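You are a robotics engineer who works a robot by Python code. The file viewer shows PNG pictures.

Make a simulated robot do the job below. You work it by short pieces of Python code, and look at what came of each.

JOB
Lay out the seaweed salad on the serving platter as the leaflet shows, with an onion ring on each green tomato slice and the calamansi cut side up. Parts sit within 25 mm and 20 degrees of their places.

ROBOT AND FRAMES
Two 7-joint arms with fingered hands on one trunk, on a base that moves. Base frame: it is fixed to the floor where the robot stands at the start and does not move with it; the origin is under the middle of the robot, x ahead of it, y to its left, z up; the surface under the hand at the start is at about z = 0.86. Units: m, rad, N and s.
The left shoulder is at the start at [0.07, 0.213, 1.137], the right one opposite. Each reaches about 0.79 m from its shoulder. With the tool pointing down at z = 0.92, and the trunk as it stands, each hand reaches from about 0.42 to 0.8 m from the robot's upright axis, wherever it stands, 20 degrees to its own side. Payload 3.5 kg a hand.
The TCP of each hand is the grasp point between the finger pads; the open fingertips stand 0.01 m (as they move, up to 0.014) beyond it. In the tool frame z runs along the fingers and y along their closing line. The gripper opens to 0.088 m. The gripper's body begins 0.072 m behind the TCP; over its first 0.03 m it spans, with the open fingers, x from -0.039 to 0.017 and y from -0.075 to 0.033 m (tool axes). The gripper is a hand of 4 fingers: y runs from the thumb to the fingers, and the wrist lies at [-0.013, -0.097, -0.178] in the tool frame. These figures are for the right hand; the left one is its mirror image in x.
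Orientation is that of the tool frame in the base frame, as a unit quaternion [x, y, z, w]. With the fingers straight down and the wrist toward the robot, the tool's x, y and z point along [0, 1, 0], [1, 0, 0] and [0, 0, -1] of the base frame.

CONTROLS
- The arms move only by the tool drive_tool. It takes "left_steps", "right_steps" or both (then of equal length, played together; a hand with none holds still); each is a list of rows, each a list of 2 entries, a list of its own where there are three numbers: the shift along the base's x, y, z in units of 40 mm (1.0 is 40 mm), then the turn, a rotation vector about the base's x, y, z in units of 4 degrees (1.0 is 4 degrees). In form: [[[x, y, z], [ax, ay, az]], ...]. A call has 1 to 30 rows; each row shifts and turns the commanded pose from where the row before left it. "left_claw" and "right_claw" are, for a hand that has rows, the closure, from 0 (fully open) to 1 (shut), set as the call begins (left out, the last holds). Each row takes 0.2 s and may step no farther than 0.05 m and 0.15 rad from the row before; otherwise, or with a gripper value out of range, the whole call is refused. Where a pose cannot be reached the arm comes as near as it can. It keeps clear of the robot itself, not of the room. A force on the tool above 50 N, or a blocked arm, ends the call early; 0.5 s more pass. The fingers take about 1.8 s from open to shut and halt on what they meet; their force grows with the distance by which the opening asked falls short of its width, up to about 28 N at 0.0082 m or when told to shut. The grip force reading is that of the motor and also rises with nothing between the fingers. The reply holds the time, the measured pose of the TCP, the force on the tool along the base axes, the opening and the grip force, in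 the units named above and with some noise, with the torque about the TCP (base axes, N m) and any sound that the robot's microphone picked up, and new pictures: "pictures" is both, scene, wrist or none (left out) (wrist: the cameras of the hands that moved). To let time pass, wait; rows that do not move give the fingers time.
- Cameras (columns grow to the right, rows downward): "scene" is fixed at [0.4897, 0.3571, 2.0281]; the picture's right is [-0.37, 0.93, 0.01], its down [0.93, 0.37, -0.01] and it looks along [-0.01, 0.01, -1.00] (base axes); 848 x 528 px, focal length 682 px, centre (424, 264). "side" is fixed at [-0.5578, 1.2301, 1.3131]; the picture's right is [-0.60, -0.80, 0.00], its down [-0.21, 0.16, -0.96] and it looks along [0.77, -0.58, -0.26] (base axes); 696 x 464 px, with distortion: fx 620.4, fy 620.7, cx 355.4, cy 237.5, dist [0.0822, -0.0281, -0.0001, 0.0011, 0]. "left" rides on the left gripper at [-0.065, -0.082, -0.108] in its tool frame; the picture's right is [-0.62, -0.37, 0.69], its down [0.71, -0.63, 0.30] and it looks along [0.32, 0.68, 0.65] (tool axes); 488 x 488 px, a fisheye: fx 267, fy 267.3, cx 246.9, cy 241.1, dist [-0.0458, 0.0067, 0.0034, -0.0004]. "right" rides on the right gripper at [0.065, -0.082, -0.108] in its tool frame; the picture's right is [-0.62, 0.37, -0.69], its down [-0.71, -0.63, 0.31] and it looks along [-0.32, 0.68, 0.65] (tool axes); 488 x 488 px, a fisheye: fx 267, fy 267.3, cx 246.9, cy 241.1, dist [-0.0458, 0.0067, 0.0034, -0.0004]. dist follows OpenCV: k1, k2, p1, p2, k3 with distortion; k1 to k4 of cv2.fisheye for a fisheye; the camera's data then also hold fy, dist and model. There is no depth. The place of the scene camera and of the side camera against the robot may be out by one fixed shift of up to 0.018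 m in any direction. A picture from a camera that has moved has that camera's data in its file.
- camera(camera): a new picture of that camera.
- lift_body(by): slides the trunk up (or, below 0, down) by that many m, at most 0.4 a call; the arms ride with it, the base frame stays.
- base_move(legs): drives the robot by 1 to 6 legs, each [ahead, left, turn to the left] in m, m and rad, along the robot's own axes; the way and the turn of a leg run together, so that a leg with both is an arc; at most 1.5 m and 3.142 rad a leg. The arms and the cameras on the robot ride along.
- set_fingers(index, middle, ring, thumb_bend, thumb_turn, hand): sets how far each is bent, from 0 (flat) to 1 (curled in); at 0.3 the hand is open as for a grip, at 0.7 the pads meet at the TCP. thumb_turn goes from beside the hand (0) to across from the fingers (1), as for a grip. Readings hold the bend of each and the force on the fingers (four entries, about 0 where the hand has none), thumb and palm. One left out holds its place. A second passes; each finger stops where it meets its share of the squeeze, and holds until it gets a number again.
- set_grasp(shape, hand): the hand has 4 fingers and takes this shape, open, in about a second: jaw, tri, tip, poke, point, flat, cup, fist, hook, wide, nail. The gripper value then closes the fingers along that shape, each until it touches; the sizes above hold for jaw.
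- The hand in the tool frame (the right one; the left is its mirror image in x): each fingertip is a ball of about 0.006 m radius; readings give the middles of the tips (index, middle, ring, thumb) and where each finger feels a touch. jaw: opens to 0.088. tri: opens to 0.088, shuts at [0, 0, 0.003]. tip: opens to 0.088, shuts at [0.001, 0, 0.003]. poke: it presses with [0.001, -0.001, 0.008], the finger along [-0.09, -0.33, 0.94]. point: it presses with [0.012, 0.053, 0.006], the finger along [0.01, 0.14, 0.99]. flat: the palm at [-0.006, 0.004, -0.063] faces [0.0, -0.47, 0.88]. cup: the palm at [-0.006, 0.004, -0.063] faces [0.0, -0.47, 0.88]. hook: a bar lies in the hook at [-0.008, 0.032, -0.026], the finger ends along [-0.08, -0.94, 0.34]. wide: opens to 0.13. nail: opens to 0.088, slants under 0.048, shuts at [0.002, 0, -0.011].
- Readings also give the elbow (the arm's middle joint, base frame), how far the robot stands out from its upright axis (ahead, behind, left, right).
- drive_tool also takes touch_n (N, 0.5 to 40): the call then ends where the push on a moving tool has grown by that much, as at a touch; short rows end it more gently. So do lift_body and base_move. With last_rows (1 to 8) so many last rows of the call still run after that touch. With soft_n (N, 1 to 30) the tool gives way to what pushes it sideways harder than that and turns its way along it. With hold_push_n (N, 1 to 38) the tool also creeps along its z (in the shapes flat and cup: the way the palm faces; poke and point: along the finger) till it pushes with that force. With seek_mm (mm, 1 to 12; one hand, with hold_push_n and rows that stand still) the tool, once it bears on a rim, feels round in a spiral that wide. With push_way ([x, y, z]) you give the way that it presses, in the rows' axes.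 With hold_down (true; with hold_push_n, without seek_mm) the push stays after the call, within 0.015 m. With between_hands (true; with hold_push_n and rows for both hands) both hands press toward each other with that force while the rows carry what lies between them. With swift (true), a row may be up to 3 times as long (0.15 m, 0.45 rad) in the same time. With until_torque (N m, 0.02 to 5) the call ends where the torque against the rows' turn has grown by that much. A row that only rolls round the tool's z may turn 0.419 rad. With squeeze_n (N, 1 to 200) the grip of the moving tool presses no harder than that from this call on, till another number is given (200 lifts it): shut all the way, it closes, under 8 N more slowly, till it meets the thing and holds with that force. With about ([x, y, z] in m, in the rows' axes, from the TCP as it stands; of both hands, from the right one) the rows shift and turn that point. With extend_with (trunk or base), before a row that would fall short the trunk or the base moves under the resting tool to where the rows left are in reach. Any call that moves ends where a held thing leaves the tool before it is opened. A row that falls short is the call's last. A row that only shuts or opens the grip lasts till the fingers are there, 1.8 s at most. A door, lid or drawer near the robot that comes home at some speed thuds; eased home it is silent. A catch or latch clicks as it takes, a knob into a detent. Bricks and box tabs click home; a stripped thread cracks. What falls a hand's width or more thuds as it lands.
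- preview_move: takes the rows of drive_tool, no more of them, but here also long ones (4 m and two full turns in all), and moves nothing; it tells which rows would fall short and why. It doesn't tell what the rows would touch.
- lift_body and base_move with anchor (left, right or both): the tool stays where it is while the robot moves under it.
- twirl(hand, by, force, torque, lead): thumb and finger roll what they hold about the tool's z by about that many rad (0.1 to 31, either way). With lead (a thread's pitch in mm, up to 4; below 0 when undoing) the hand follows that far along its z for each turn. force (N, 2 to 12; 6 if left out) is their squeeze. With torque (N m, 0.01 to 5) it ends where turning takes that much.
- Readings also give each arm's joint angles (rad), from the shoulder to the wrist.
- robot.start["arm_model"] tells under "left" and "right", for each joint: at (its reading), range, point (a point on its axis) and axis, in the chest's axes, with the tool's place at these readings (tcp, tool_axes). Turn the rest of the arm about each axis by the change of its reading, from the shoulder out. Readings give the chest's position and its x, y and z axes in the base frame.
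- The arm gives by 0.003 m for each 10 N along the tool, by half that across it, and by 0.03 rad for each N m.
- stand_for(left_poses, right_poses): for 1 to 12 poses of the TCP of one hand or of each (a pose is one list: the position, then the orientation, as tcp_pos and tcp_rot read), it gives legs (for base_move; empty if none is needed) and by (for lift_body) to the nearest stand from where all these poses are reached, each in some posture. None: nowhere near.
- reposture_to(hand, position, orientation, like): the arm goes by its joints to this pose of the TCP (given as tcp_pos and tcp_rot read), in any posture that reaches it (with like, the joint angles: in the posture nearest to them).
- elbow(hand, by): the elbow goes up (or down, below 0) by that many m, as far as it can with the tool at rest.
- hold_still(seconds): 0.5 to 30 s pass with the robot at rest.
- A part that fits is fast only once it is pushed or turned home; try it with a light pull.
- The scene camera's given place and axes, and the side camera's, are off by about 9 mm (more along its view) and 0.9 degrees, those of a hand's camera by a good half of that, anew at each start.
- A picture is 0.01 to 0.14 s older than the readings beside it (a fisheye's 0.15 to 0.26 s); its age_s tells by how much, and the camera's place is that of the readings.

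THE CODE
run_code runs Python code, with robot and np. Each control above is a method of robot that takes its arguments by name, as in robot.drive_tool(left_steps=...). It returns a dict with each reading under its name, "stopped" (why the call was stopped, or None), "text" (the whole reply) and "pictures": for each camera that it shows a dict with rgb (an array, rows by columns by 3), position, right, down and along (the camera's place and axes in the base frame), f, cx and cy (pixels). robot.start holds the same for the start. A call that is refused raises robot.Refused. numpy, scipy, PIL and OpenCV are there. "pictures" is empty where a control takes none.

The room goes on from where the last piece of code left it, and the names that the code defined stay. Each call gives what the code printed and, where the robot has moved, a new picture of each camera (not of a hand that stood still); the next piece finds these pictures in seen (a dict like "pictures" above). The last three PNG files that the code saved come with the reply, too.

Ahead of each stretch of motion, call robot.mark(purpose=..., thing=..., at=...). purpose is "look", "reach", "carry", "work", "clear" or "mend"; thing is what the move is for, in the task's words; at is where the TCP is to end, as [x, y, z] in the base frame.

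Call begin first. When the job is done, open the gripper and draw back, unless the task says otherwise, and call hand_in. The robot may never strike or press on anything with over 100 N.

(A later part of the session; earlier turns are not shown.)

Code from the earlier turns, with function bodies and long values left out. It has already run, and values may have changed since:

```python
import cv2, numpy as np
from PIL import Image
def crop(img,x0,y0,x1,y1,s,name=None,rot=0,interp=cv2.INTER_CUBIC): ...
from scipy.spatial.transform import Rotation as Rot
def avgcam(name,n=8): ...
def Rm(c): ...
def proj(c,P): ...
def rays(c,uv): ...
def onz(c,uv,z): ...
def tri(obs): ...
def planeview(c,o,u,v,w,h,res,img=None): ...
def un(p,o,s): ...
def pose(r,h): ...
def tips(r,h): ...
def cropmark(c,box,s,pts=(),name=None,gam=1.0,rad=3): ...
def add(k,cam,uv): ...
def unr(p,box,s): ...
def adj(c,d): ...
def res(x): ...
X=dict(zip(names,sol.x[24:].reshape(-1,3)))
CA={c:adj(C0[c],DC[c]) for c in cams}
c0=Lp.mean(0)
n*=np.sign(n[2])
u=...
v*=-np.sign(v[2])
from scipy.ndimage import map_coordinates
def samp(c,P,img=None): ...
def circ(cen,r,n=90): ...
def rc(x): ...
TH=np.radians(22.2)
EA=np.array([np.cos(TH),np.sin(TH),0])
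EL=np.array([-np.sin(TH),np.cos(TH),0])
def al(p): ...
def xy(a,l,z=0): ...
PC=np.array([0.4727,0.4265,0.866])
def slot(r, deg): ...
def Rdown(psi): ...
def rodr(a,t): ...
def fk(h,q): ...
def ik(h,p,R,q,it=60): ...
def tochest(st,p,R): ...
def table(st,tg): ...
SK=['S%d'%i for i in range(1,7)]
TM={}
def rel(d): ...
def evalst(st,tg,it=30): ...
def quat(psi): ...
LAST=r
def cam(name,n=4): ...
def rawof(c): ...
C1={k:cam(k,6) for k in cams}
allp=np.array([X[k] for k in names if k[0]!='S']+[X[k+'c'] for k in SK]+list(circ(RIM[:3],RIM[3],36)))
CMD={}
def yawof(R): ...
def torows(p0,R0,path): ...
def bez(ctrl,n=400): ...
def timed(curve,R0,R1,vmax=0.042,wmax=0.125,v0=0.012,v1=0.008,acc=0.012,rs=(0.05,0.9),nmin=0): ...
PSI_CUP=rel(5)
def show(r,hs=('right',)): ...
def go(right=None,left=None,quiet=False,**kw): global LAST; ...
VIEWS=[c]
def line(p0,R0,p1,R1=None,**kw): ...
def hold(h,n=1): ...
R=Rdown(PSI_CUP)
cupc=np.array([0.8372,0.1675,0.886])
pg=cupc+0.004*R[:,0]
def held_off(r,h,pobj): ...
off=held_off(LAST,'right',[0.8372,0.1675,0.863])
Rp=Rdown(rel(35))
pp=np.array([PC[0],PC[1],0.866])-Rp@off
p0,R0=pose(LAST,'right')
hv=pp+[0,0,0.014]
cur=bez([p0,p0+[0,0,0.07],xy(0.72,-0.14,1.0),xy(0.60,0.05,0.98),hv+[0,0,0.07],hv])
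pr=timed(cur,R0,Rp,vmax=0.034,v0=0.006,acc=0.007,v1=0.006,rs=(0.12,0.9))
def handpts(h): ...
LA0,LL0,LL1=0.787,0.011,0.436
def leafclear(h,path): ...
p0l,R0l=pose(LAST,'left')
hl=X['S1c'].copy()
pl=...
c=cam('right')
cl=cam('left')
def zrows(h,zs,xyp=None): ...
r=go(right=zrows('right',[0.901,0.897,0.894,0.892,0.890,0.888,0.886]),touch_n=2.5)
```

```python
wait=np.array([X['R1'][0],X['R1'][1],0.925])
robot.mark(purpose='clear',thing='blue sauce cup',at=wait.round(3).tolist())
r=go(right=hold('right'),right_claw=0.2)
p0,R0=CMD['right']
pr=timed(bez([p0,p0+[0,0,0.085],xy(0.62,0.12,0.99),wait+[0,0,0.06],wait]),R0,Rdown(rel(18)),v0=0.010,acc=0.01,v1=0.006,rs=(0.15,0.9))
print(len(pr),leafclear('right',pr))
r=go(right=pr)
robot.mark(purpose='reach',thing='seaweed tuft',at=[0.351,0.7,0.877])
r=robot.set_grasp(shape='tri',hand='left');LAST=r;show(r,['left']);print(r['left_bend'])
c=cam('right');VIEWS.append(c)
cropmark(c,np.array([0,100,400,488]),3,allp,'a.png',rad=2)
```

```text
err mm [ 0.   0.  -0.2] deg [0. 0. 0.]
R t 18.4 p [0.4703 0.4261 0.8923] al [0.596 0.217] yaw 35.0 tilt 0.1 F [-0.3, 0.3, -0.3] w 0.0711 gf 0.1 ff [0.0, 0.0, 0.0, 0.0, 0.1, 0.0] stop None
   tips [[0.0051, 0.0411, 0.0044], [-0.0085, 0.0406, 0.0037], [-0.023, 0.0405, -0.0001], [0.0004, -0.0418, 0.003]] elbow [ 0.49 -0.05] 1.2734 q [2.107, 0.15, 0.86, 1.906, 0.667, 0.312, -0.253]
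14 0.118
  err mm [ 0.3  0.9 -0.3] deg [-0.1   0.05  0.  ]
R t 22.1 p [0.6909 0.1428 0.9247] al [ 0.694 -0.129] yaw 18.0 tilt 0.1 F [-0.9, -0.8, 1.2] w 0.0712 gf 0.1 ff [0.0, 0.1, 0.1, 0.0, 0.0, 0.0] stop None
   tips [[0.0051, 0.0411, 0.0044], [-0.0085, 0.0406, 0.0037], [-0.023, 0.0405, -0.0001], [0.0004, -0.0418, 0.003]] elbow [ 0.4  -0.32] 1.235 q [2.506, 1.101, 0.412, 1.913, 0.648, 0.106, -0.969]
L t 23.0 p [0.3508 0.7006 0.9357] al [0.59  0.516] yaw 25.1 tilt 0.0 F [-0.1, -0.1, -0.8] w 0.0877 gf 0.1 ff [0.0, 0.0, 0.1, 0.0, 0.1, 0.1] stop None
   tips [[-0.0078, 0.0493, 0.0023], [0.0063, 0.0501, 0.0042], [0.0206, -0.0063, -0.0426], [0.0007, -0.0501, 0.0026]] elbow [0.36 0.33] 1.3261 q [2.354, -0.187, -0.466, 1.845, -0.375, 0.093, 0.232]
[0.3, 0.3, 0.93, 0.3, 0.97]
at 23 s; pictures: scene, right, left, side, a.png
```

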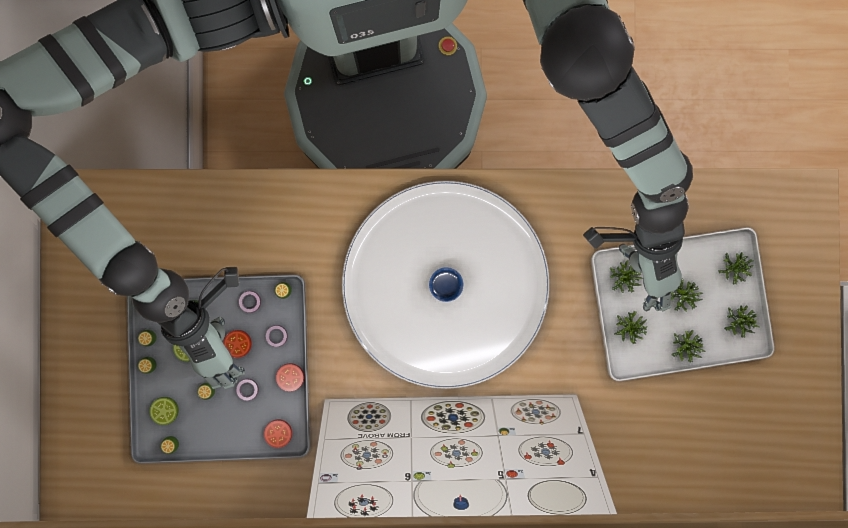

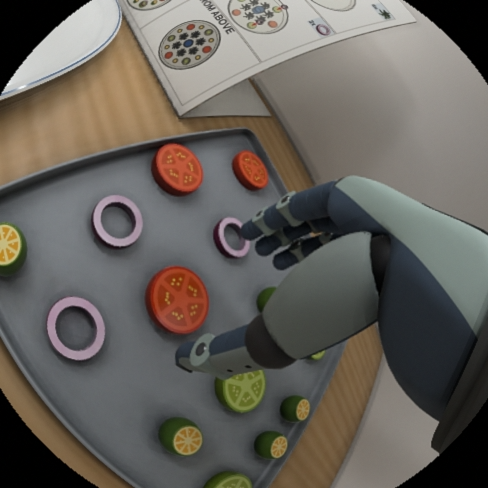

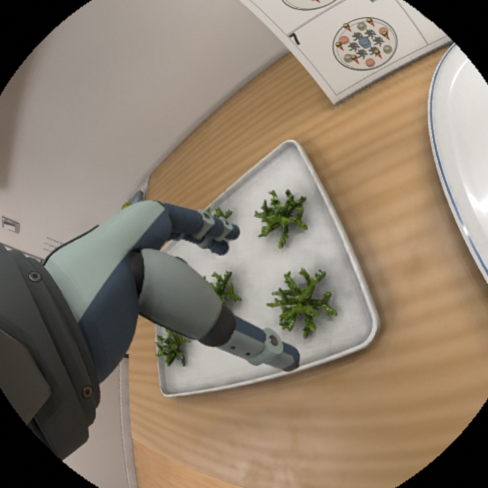

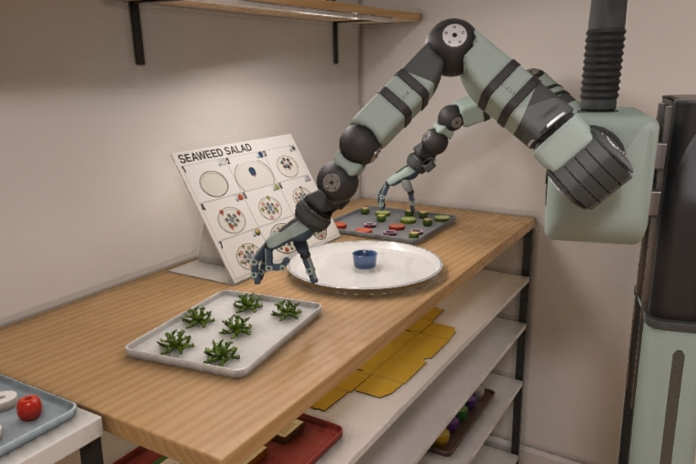

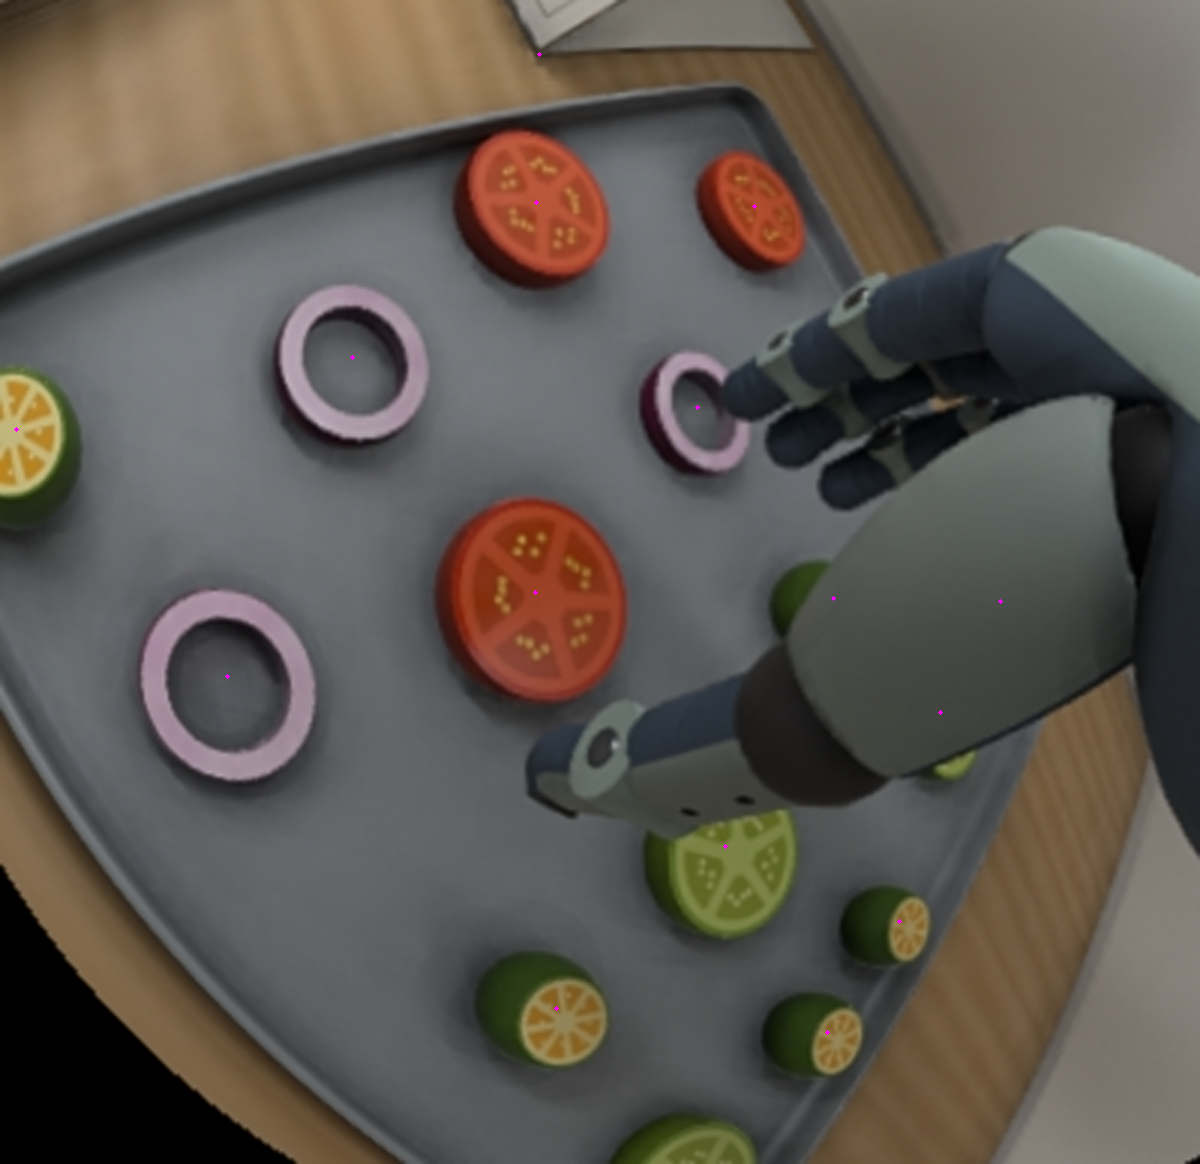

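```python
cl=cam('left',6);VIEWS.append(cl)
def gmask(c):
    f=c['f32']; lum=f.mean(2)
    return np.clip((0.80-f[...,2]/(f[...,1]+1))/0.15,0,1)*(f[...,0]<f[...,1]*1.08)
vl=[(CA['scene'],SK),(CA['side'],SK),(C1['left'],SK),(C1['right'],['S1','S2','S3','S4','S6']),(cl,['S1','S2'])]
g=np.arange(-0.032,0.0321,0.001);gz=np.arange(0.0,0.032,0.001)
GX,GY,GZ=np.meshgrid(g,g,gz,indexing='ij');G=np.stack([GX.ravel(),GY.ravel(),GZ.ravel()],1)
JIT=dict(S1=15,S2=0,S3=30,S4=3,S5=-15,S6=-3)
items=[]
for c,ks in vl:
    m=gmask(c).astype(np.float32)
    for k in ks: items.append(dict(c=c,m=m,k=k,d=np.zeros(2)))
def world(k,P,dy=0): return np.r_[X[k+'c'][:2],0.863]+P@Rot.from_rotvec([0,0,rel(JIT[k]+dy)]).as_matrix().T
def sampm(it,P,dy=0,d=None):
    uv=proj(it['c'],world(it['k'],P,dy))+(it['d'] if d is None else d); return map_coordinates(it['m'],[uv[:,1],uv[:,0]],order=1)
for rnd in range(4):
    occ=np.mean([sampm(it,G) for it in items],0); sel=G[occ>np.sort(occ)[-3500]]
    rr=np.hypot(sel[:,0],sel[:,1]); sel2=sel[rr>0.010][::2]
    for it in items:
        best=max(((sampm(it,sel2,0,it['d']+[dx,dy]).mean(),dx,dy) for dx in (-1,-.5,0,.5,1) for dy in (-1,-.5,0,.5,1)));it['d']=it['d']+best[1:]
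    for k in SK:
        JIT[k]+=max((np.mean([sampm(it,sel2,dy).mean() for it in items if it['k']==k]),dy) for dy in (-6,-3,-1,0,1,3,6))[1]
    print(JIT,np.sort(occ)[-3500].round(2))
occ=np.mean([sampm(it,G) for it in items],0);O=occ.reshape(GX.shape)
top=O.max(2)[::-1,::-1];sv=O.max(0).T[::-1,::-1]
th=np.sort(occ)[-3500];TUFT=G[occ>th];print('height',TUFT[:,2].min(),TUFT[:,2].max())
hm=((O>th)*GZ).max(2)[::-1,::-1]/0.03
Image.fromarray(np.hstack([cv2.resize((np.clip(a,0,1)*255).astype(np.uint8),(520,520)) for a in (top**3,hm,np.vstack([sv**3,0*sv,sv[:1]]))])).save('a.png')
cr=VIEWS[-2]
o=X['Lb']-((X['Lb']-c0)@n)*n
a=planeview(cr,o-0.045*u-0.045*v,u,v,0.09,0.09,0.00015)
o7=X['Fb']-((X['Fb']-c0)@n)*n-0.135*u+0.008*v
b=planeview(cl,o7-0.045*u-0.045*v,u,v,0.09,0.09,0.00015)
Image.fromarray(np.hstack([a,b])).save('b.png')
```

```text
{'S1': 15, 'S2': 0, 'S3': 29, 'S4': 4, 'S5': -14, 'S6': -2} 0.96
{'S1': 15, 'S2': 0, 'S3': 29, 'S4': 4, 'S5': -13, 'S6': -2} 0.97
{'S1': 15, 'S2': 0, 'S3': 29, 'S4': 3, 'S5': -14, 'S6': -1} 0.97
{'S1': 15, 'S2': 0, 'S3': 29, 'S4': 2, 'S5': -14, 'S6': 0} 0.98
height 0.0 0.023
at 23 s; pictures: a.png, b.png
```

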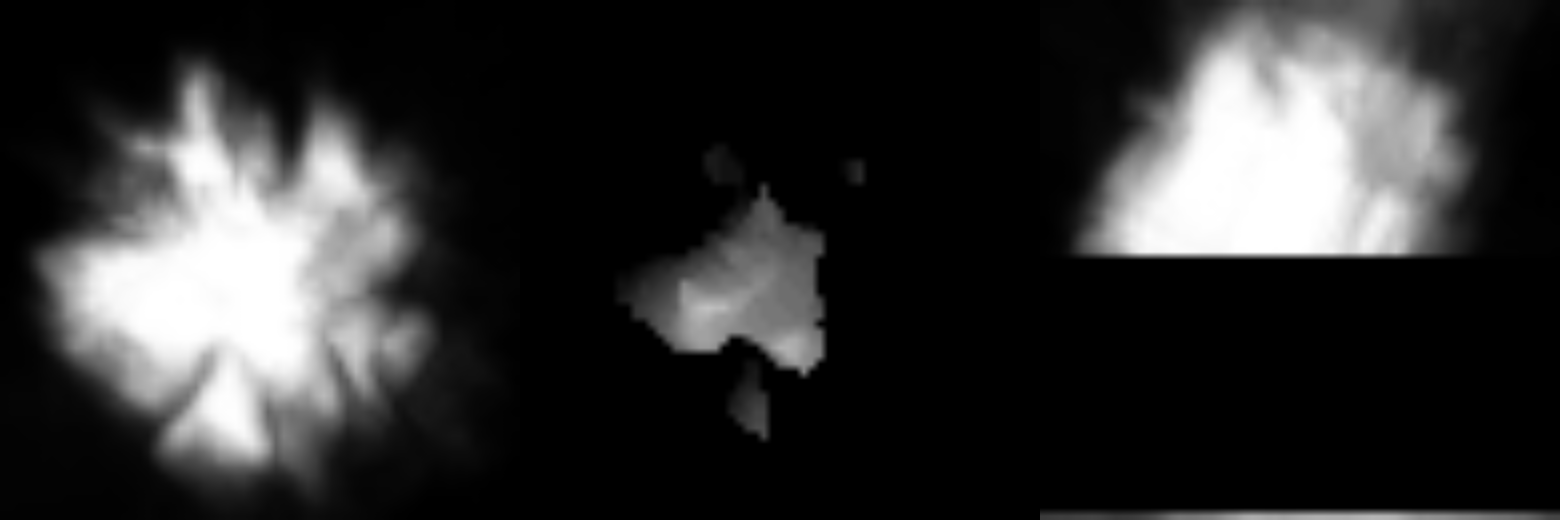

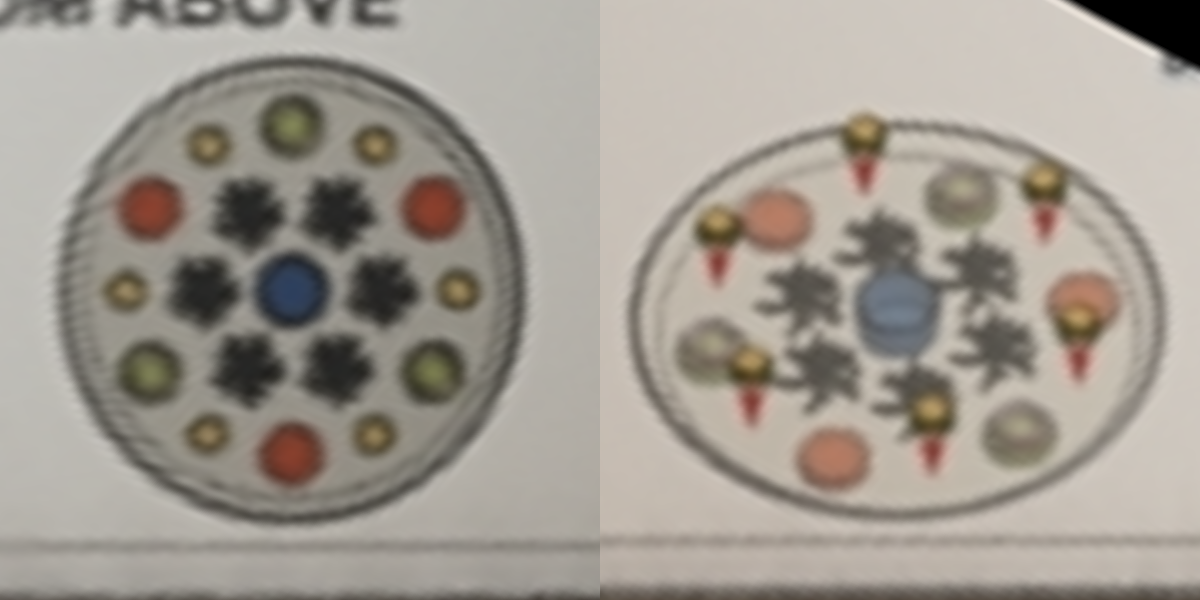

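```python
def leaf_tuft(c,o):
    im=planeview(c,o-0.045*u-0.045*v,u,v,0.09,0.09,0.00015,img=c['f32'])
    b=(im[...,2]-im[...,0]);b=cv2.GaussianBlur(b,(0,0),8);w=np.clip(b-b.max()*0.5,0,None)[240:360,240:360];yy,xx=np.mgrid[240:360,240:360]
    cx,cy=(w*xx).sum()/w.sum(),(w*yy).sum()/w.sum();g=im.mean(2);out=[]
    for t in np.radians(np.arange(0,360,60)):
        out.append(cv2.getRectSubPix(g,(101,101),(float(cx+89*np.cos(t)),float(cy+89*np.sin(t)))))
    a=np.mean(out,0);return (a.max()-a)/(a.max()-a.min())
o=X['Lb']-((X['Lb']-c0)@n)*n
A=[leaf_tuft(c,o) for c in (cr,CA['scene'],CA['right'])]
Am=0.6*A[0]+0.4*A[1]
# 89 px = 0.065 m
mm=0.065/89
Ms=[]
for k in SK:
    m=cv2.warpAffine(TM[k],cv2.getRotationMatrix2D((160,160),-JIT[k],1),(320,320))
    m=cv2.dilate(m,np.ones((9,9)));m=cv2.GaussianBlur(m,(0,0),8);Ms.append(m)
Mm=np.mean(Ms[:2],0);Mm=cv2.resize(Mm,None,fx=0.00025/mm,fy=0.00025/mm,interpolation=cv2.INTER_AREA);s_=Mm.shape[0]
def prof(a,c):
    th=np.radians(np.arange(0,360,3));rr=np.arange(22,44)
    p=map_coordinates(a,[c-np.outer(np.cos(th),rr),c-np.outer(np.sin(th),rr)],order=1).mean(1)
    F=np.fft.rfft(p);F[:2]=0;p=np.fft.irfft(F,120);return p/np.linalg.norm(p)
pa=prof(Am,50);pm=prof(Mm,s_/2-.5);cc=np.array([pa@np.roll(pm,i) for i in range(120)])
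print([(int(i*3),round(cc[i],2)) for i in np.argsort(-cc) if cc[i]>=cc[i-1] and cc[i]>=cc[(i+1)%120]])
row=[cv2.resize((np.clip(a,0,1)*255).astype(np.uint8),(300,300),interpolation=cv2.INTER_CUBIC) for a in A+[Am,Mm[4:-4,4:-4]]]
Image.fromarray(np.hstack(row)).save('a.png')
# real tufts seen at about the leaflet's elevation
tiles=[]
for c,ks in [(C1['left'],SK),(C1['right'],['S1','S2','S3','S4','S6']),(cl,['S2'])]:
    for k in ks:
        p=X[k+'c'];d=p-c['position'];d/=np.linalg.norm(d);r_=np.cross(d,[0,0,1]);r_/=np.linalg.norm(r_);dn=np.cross(d,r_)
        im=planeview(c,p-0.04*r_-0.04*dn,r_,dn,.08,.08,0.08/260).copy()[:259,:259]
        az=np.degrees(np.arctan2(d[1],d[0])-TH)-JIT[k]
        cv2.putText(im,'%s az%.0f el%.0f'%(k,az,np.degrees(np.arcsin(-d[2]))),(4,16),0,.55,(255,0,0),2);tiles.append((az,im))
tiles=[t[1] for t in sorted(tiles,key=lambda t:t[0])]
Image.fromarray(np.vstack([np.hstack(tiles[:6]),np.hstack(tiles[6:12])])).save('b.png')
```

```text
[(96, np.float32(0.75)), (24, np.float32(0.73)), (315, np.float32(0.7)), (168, np.float32(0.62)), (243, np.float32(0.62))]
at 23 s; pictures: a.png, b.png
```

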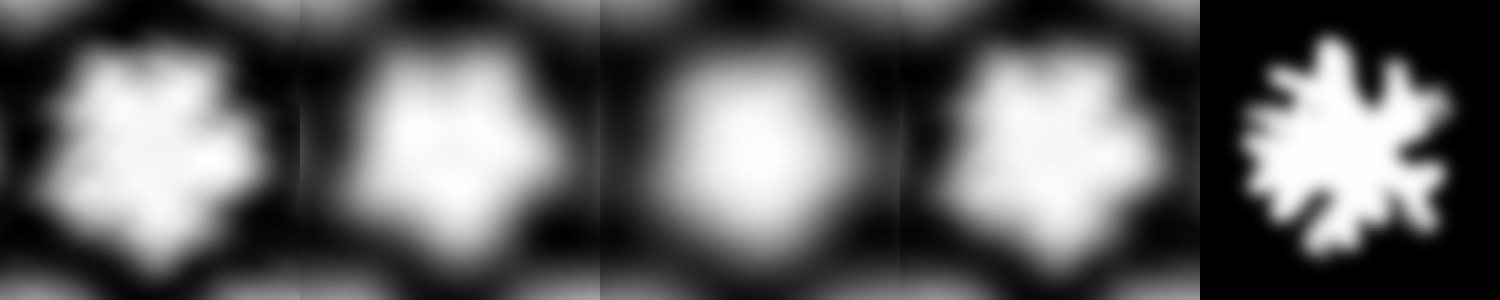

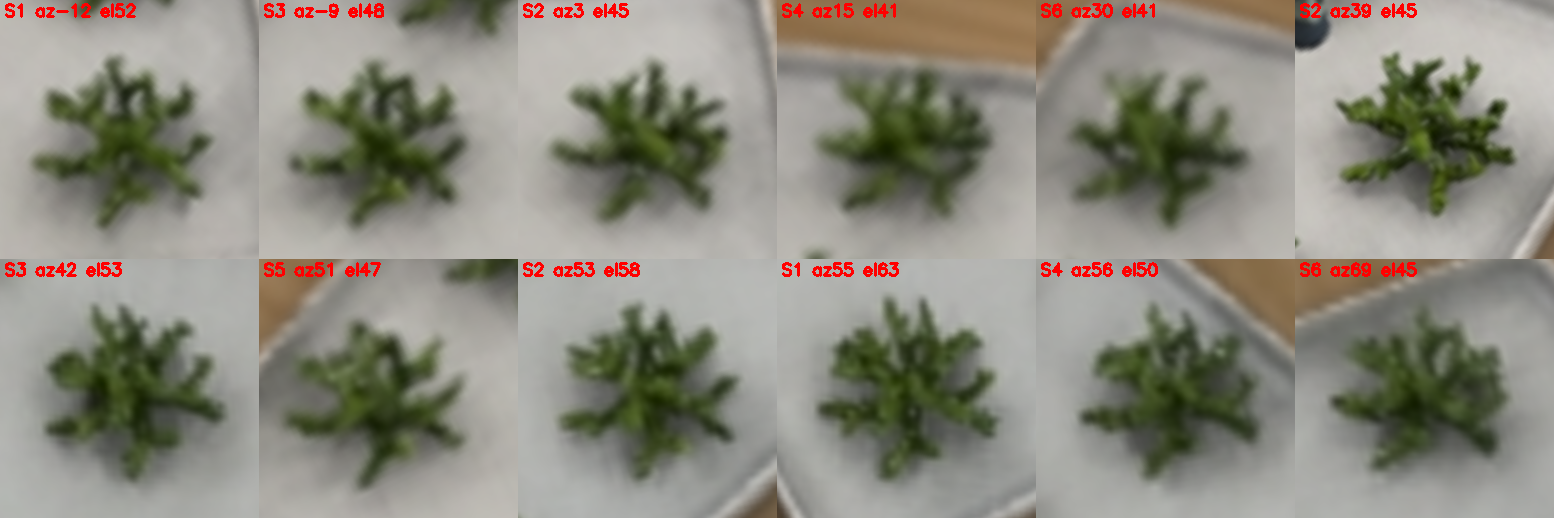

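```python
def planal(c,a0,a1,l0,l1,z,res=0.00025,grid=0.01,lab=0.02):
    im=planeview(c,xy(a1,l1,z),-EL,-EA,l1-l0,a1-a0,res).copy()
    return im
def toim(P,a1,l1,res): 
    P=np.atleast_2d(P);return np.stack([(l1-P@EL)/res,(a1-P@EA)/res],1)
def frim(uv,a1,l1,res): return np.array([a1-uv[1]*res,l1-uv[0]*res])
im=planal(CA['scene'],0.49,0.79,0.45,0.79,0.8724,0.0003);Image.fromarray(im).save('a.png')
im=planal(CA['scene'],0.57,0.90,-0.32,0.0,0.8724,0.0003);im=(255*(im/255.)**.7).astype(np.uint8);Image.fromarray(im).save('b.png')
ims=[planal(c,0.57,0.90,-0.32,0.0,0.8724,0.0004) for c in (VIEWS[0],cr)];im=(255*(np.hstack(ims)/255.)**.7).astype(np.uint8);Image.fromarray(im).save('c.png')
```

```text
at 23 s; pictures: a.png, b.png, c.png
```

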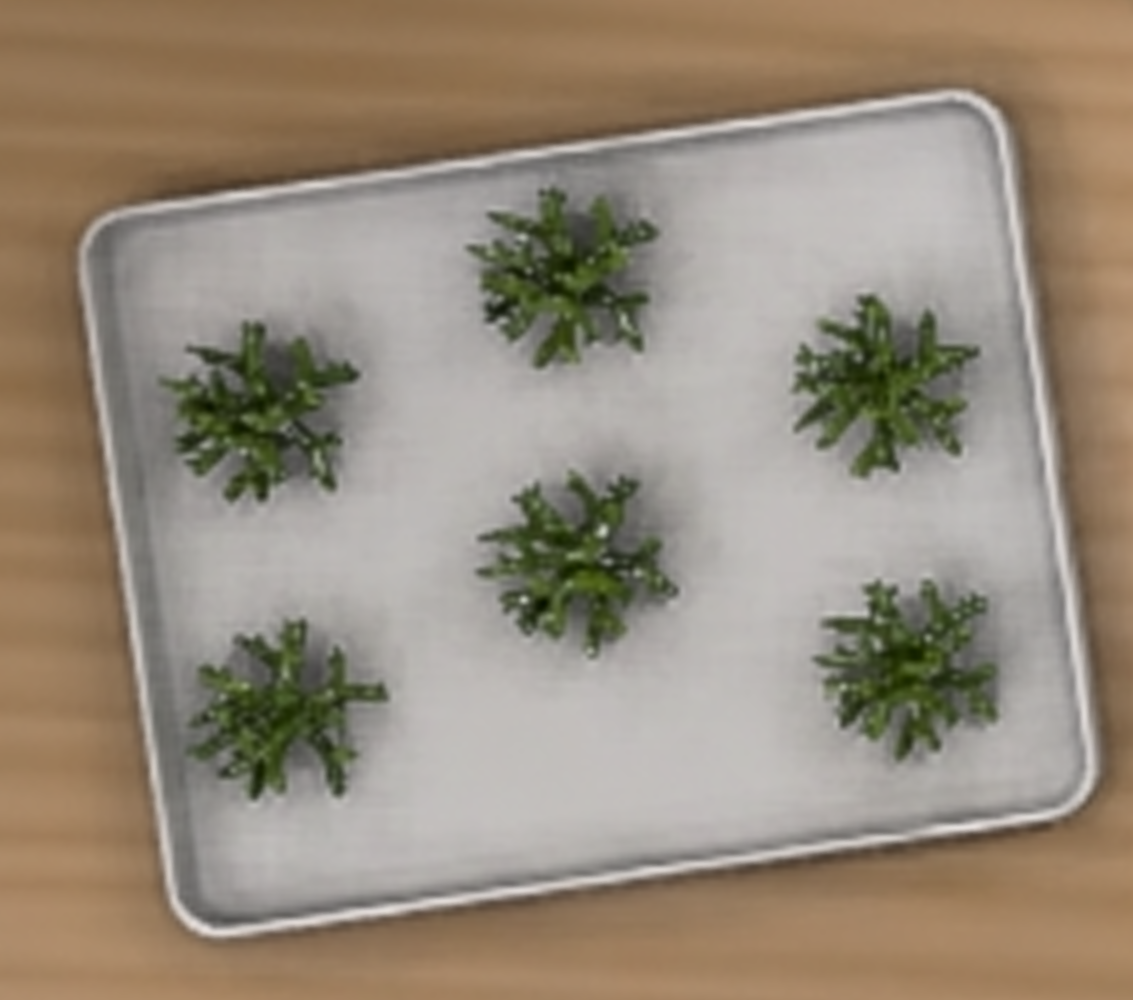

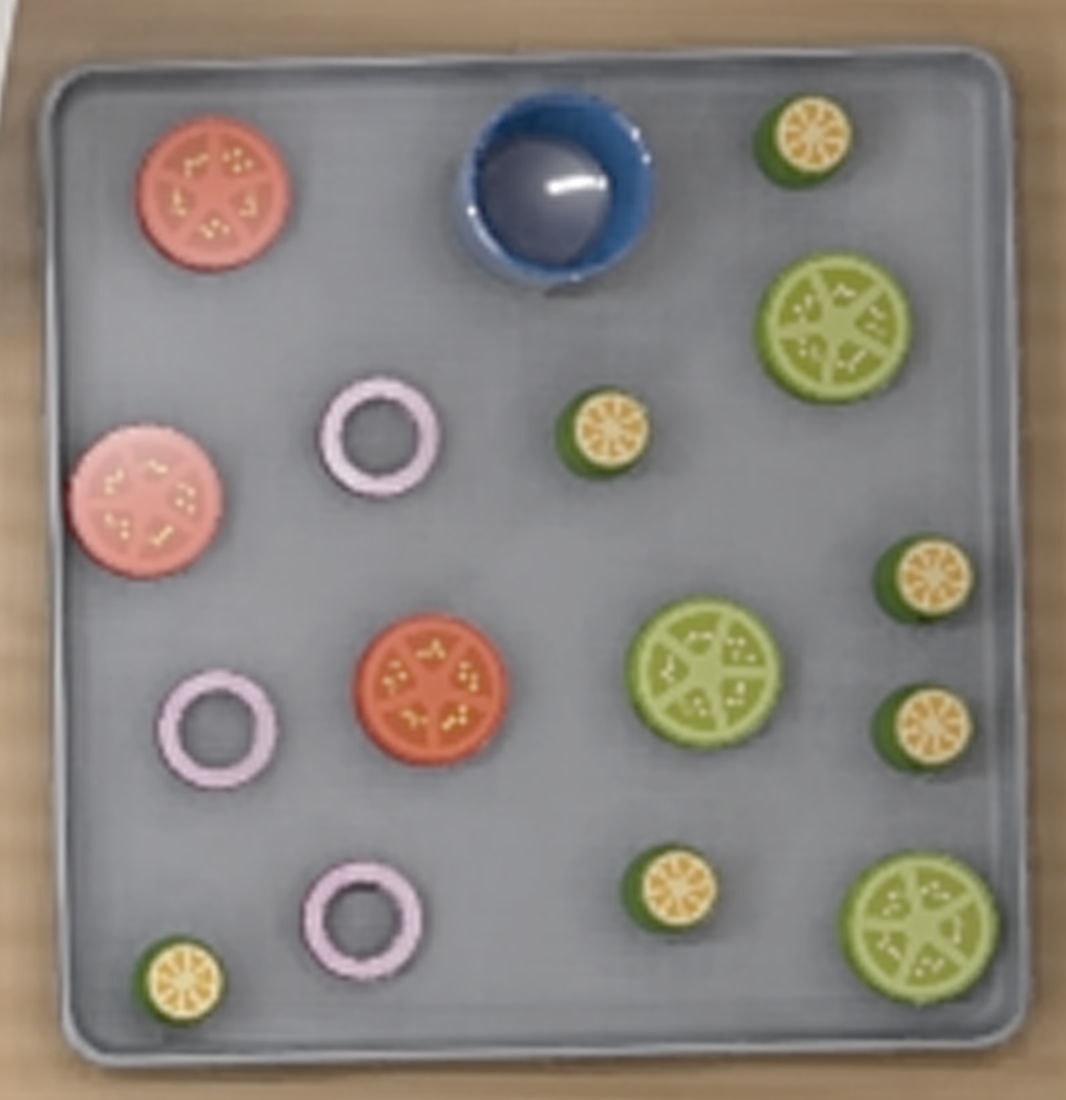

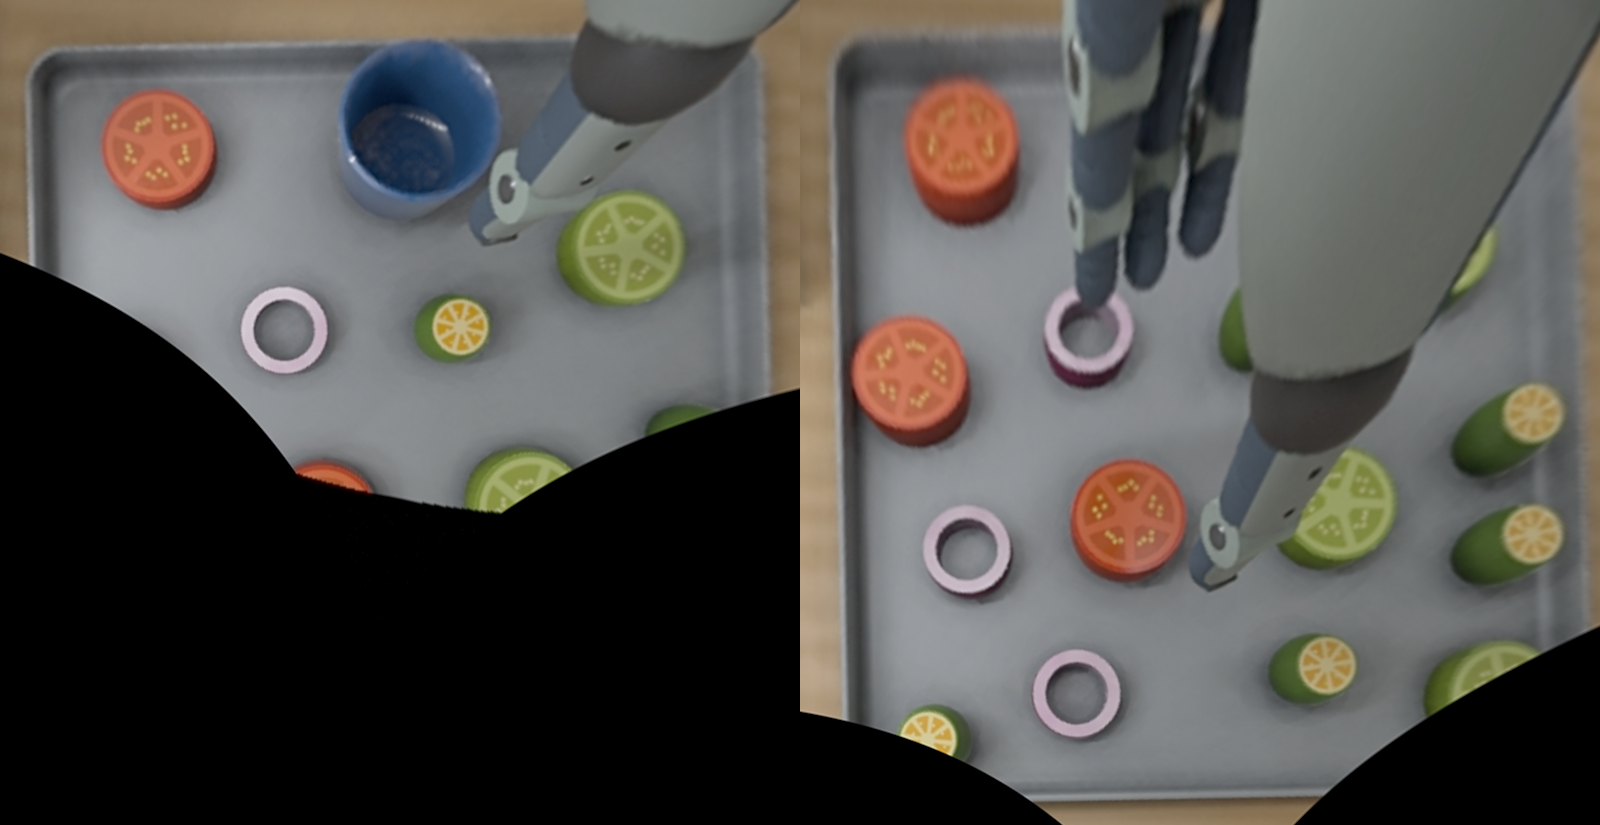

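```python
def inner(pts,a1,l1,res,off):
    L=[];cen=np.mean([frim(p,a1,l1,res) for s in pts for p in s],0)
    for p,q in pts:
        p=frim(p,a1,l1,res);q=frim(q,a1,l1,res);d=(q-p)/np.linalg.norm(q-p);nn=np.array([-d[1],d[0]]);nn*=np.sign(nn@(cen-p));L.append((nn,nn@p+off))
    return L
TRS=inner([((230,933),(1050,815)),((88,270),(178,890)),((120,214),(950,97)),((1005,140),(1092,770))],0.79,0.79,0.0003,0.002)
TRG=inner([((110,1060),(990,1043)),((46,120),(65,1010)),((90,67),(970,49)),((1008,95),(1027,1000))],0.90,0.0,0.0003,0.002)
def rimd(T,p): return min(nn@al(p)-d for nn,d in T)
def claw(w): return float(np.clip(1-w/0.088,0,1))
def sync(h): CMD[h]=list(pose(LAST,h))
R=Rdown(rel(20));pg=np.r_[X['S1c'][:2],0.8765]
CMD['left'][0]=pose(LAST,'left')[0]
robot.mark(purpose='reach',thing='seaweed tuft',at=pg.round(3).tolist())
r=go(left=line(*CMD['left'],pg,R,v0=0.006,v1=0.005,acc=0.005,vmax=0.015,rs=(0,0.6)),left_claw=claw(0.065))
r=go(left=hold('left'),left_claw=1.0,squeeze_n=5)
print(r.get('left_touch'))
c=cam('left');cropmark(c,np.array([150,180,400,430]),4,[X['S1c']],'a.png',rad=2,gam=.8)
```

```text
err mm [0.5 0.5 0.7] deg [-0.45 -0.17  0.15]
L t 25.4 p [0.3514 0.701  0.8772] al [0.59  0.516] yaw 20.2 tilt 0.5 F [-0.8, -1.0, 0.1] w 0.0643 gf 0.1 ff [0.1, 0.0, 0.0, 0.1, 0.0, 0.0] stop None
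   tips [[-0.0072, 0.0379, 0.0026], [0.0067, 0.0382, 0.0038], [0.0202, -0.0054, -0.0459], [-0.0004, -0.0391, 0.0029]] elbow [0.38 0.36] 1.288 q [2.197, -0.119, -0.452, 1.792, -0.4, 0.216, 0.127]
  err mm [0.7 0.4 0.5] deg [-0.45 -0.17  0.15]
L t 26.7 p [0.3516 0.7009 0.877 ] al [0.59  0.516] yaw 20.2 tilt 0.5 F [0.3, -1.0, 0.8] w 0.0421 gf 5.1 ff [0.1, 0.1, 0.1, 0.0, 0.1, 0.0] stop None
   tips [[-0.0069, 0.0251, 0.0028], [0.0069, 0.023, 0.0029], [0.0202, -0.0054, -0.0459], [0.0007, -0.031, 0.0032]] elbow [0.38 0.36] 1.288 q [2.196, -0.119, -0.452, 1.792, -0.4, 0.216, 0.127]
None
at 27 s; pictures: scene, left, side, a.png
```

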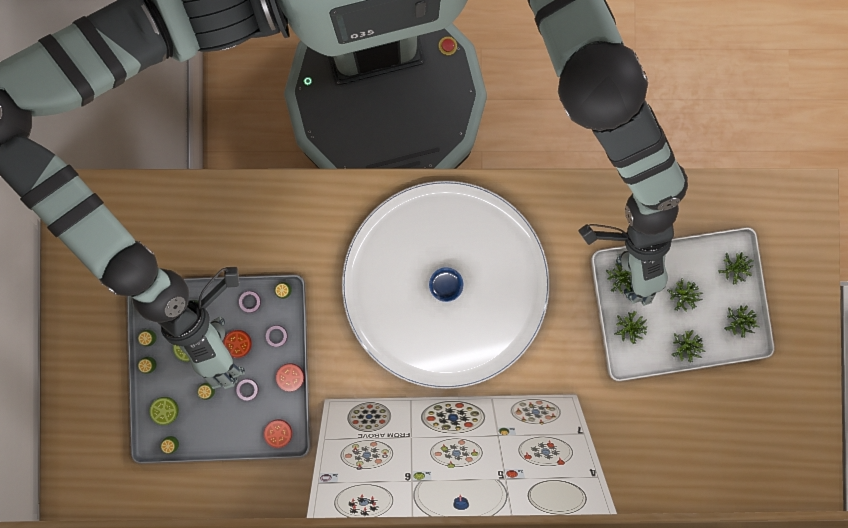

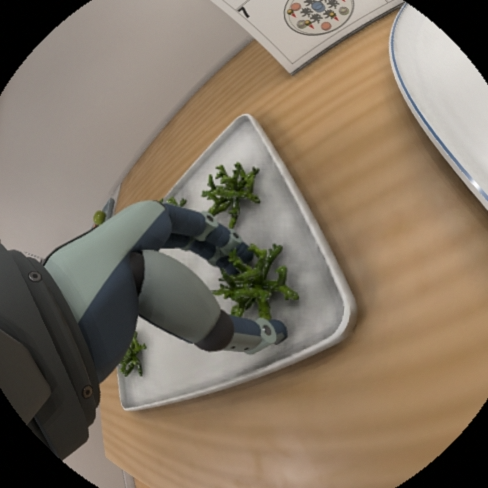

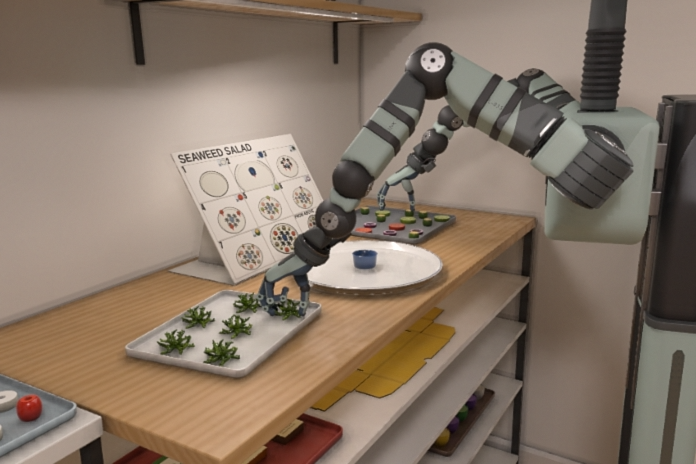

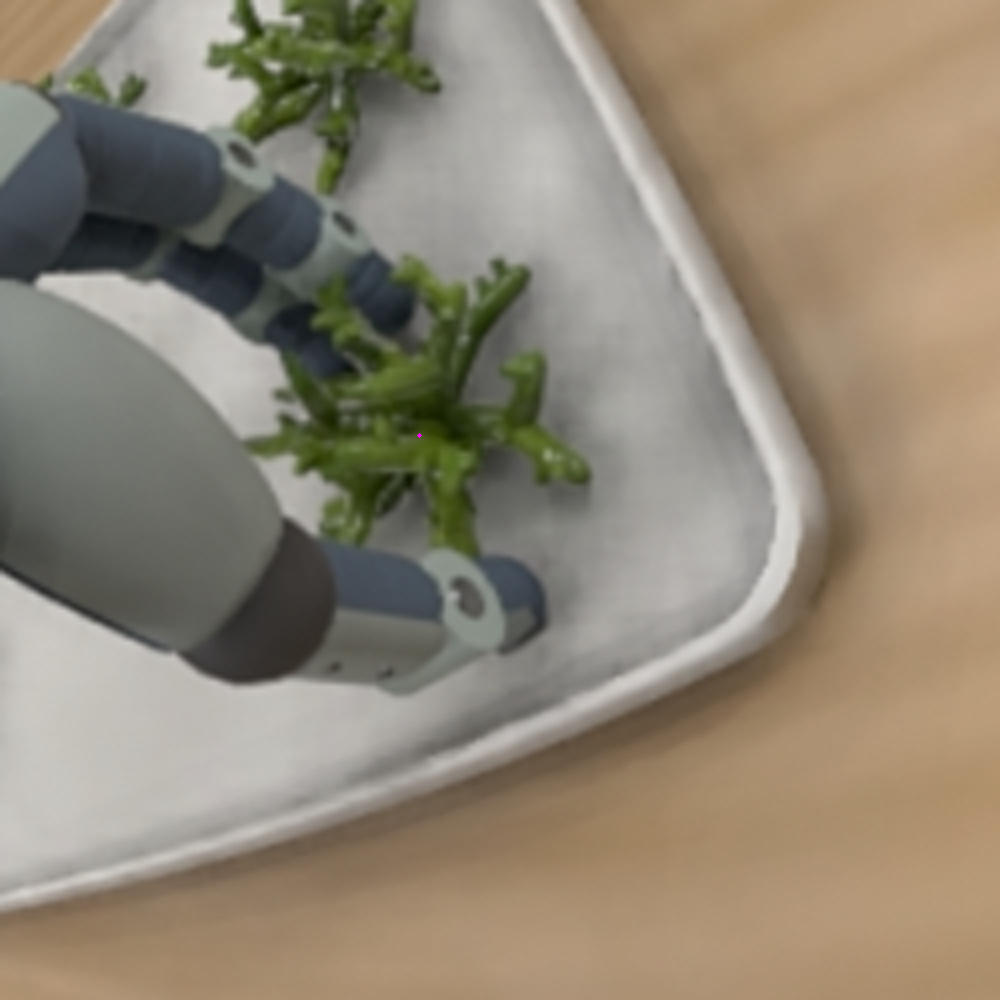

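```python
r=robot.hold_still(seconds=0.6);LAST=r;show(r,['left']);print(r.get('left_touch'),r['left_bend'])
c=cam('left');cropmark(c,np.array([150,180,400,430]),4,[X['S1c']],'a.png',rad=2,gam=.8)
```

```text
L t 27.5 p [0.3517 0.7011 0.8777] al [0.591 0.516] yaw 20.2 tilt 0.3 F [0.0, 1.1, 1.8] w 0.0338 gf 3.9 ff [1.3, 2.3, 0.0, 0.0, 2.7, 0.0] stop None
   tips [[-0.0071, 0.0194, 0.0033], [0.0064, 0.0221, 0.0031], [0.0209, -0.0046, -0.0513], [-0.0004, -0.025, 0.002]] elbow [0.38 0.36] 1.288 q [2.197, -0.119, -0.452, 1.792, -0.4, 0.215, 0.127]
[[-0.0069, 0.0221, -0.0076], [0.0064, 0.019, 0.0031], None, [0.0018, -0.025, 0.0069]] [0.57, 0.56, 0.99, 0.55, 1.0]
at 28 s; pictures: scene, left, side, a.png
```

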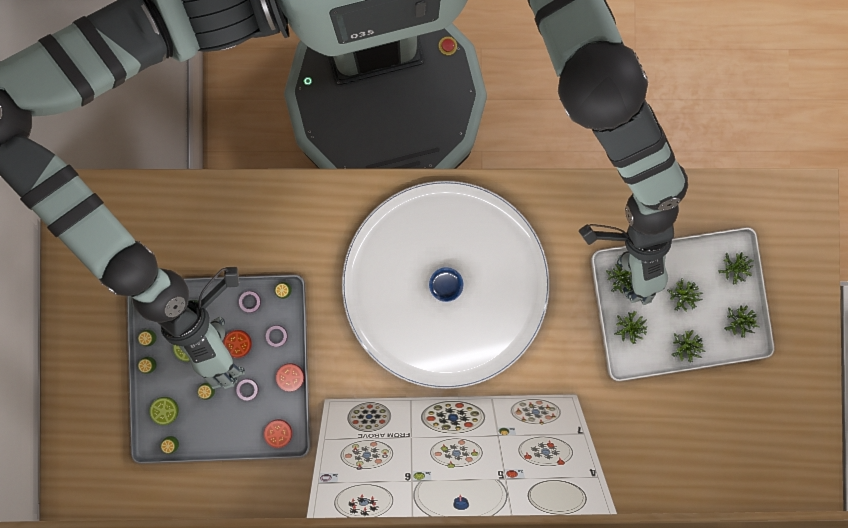

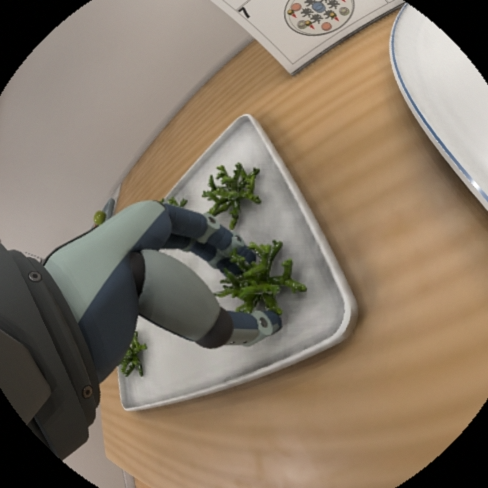

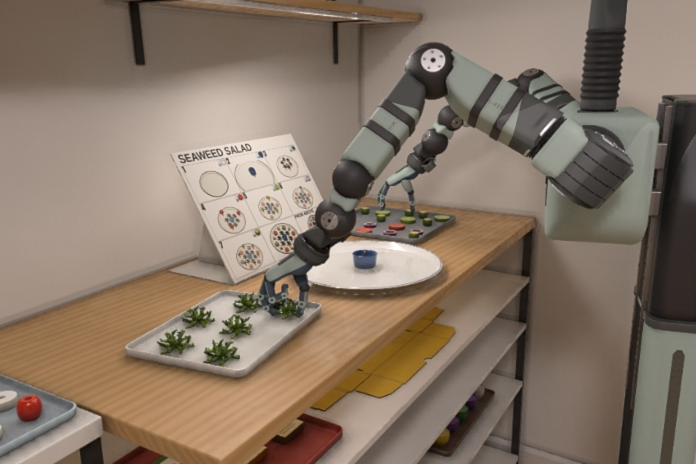

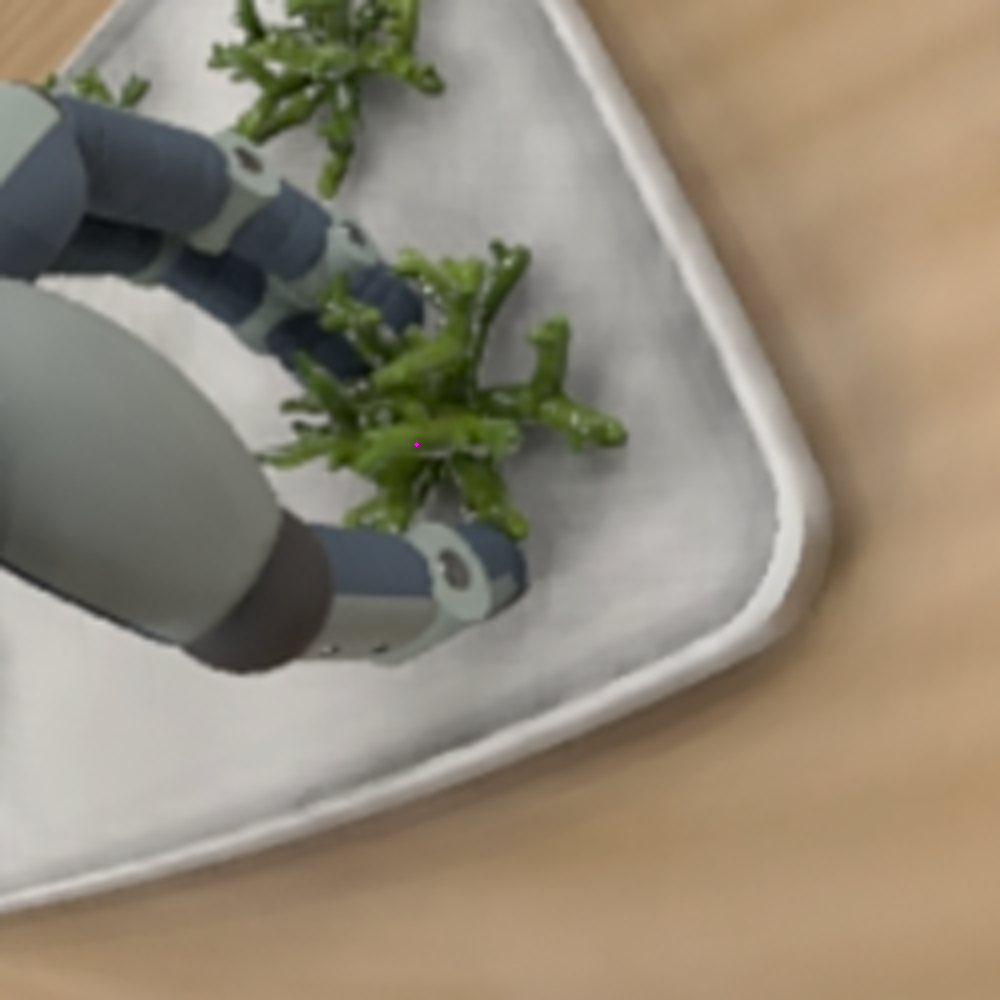

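```python
def arc(h,p1,R1,up0=0.06,up1=0.06,via=None,**kw):
    p0,R0=CMD[h];p1=np.asarray(p1,float)
    top=max(p0[2]+up0,p1[2]+up1)
    a=p0+[0,0,up0];b=p1+[0,0,up1]
    mids=[np.r_[(0.8*p0+0.2*p1)[:2],top],np.r_[(0.2*p0+0.8*p1)[:2],top]] if via is None else list(via)
    k=dict(vmax=0.04,v0=0.007,acc=0.009,v1=0.006,rs=(0.12,0.85));k.update(kw)
    return timed(bez([p0,a]+mids+[b,p1]),R0,R1,**k)
def check(h,path):
    t=robot.preview_move(**{h+'_steps':torows(*CMD[h],path)})['text'].split('\n')[0];lc=leafclear(h,path)
    print('rows',len(path),'leaf',lc,t); assert t.startswith('every') and lc>0.012
RS=0.066
sync('left');Rp=Rdown(rel(20));off=np.array([-0.002,0.0,0])
pp=np.r_[(slot(RS,150)-Rp@off)[:2],0.8805]
path=arc('left',pp+[0,0,0.013],Rp,up0=0.07,up1=0.055);check('left',path)
robot.mark(purpose='carry',thing='seaweed tuft',at=pp.round(3).tolist())
r=go(left=path);print(r.get('left_touch'))
c=cam('left');cs=cam('side')
a=cropmark(c,np.array([150,180,400,430]),3,[slot(RS,150)+[0,0,.022]],rad=2,gam=.9)
uv=proj(cs,pp)[0].astype(int);b=cropmark(cs,np.array([uv[0]-37,uv[1]-45,uv[0]+38,uv[1]+30]),10)
Image.fromarray(np.hstack([a,b])).save('a.png')
```

```text
rows 13 leaf 0.171 every row is in reach
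  err mm [-2.   0.5 -1.4] deg [ 0.21 -0.09  0.41]
L t 30.6 p [0.404  0.4374 0.8921] al [0.539 0.252] yaw 20.4 tilt 0.2 F [0.2, -0.2, 0.3] w 0.0292 gf 3.0 ff [0.0, 2.1, 0.1, 0.0, 2.7, 0.0] stop None
   tips [[-0.0072, 0.0179, 0.003], [0.0064, 0.0208, 0.003], [0.0207, -0.0049, -0.0511], [-0.0004, -0.022, 0.0018]] elbow [0.35 0.3 ] 1.3267 q [2.382, -0.195, 0.66, 2.124, 0.71, 0.253, 0.628]
[None, [0.0073, 0.0167, 0.0037], None, [0.0012, -0.0221, -0.0005]]
at 31 s; pictures: scene, left, side, a.png
```

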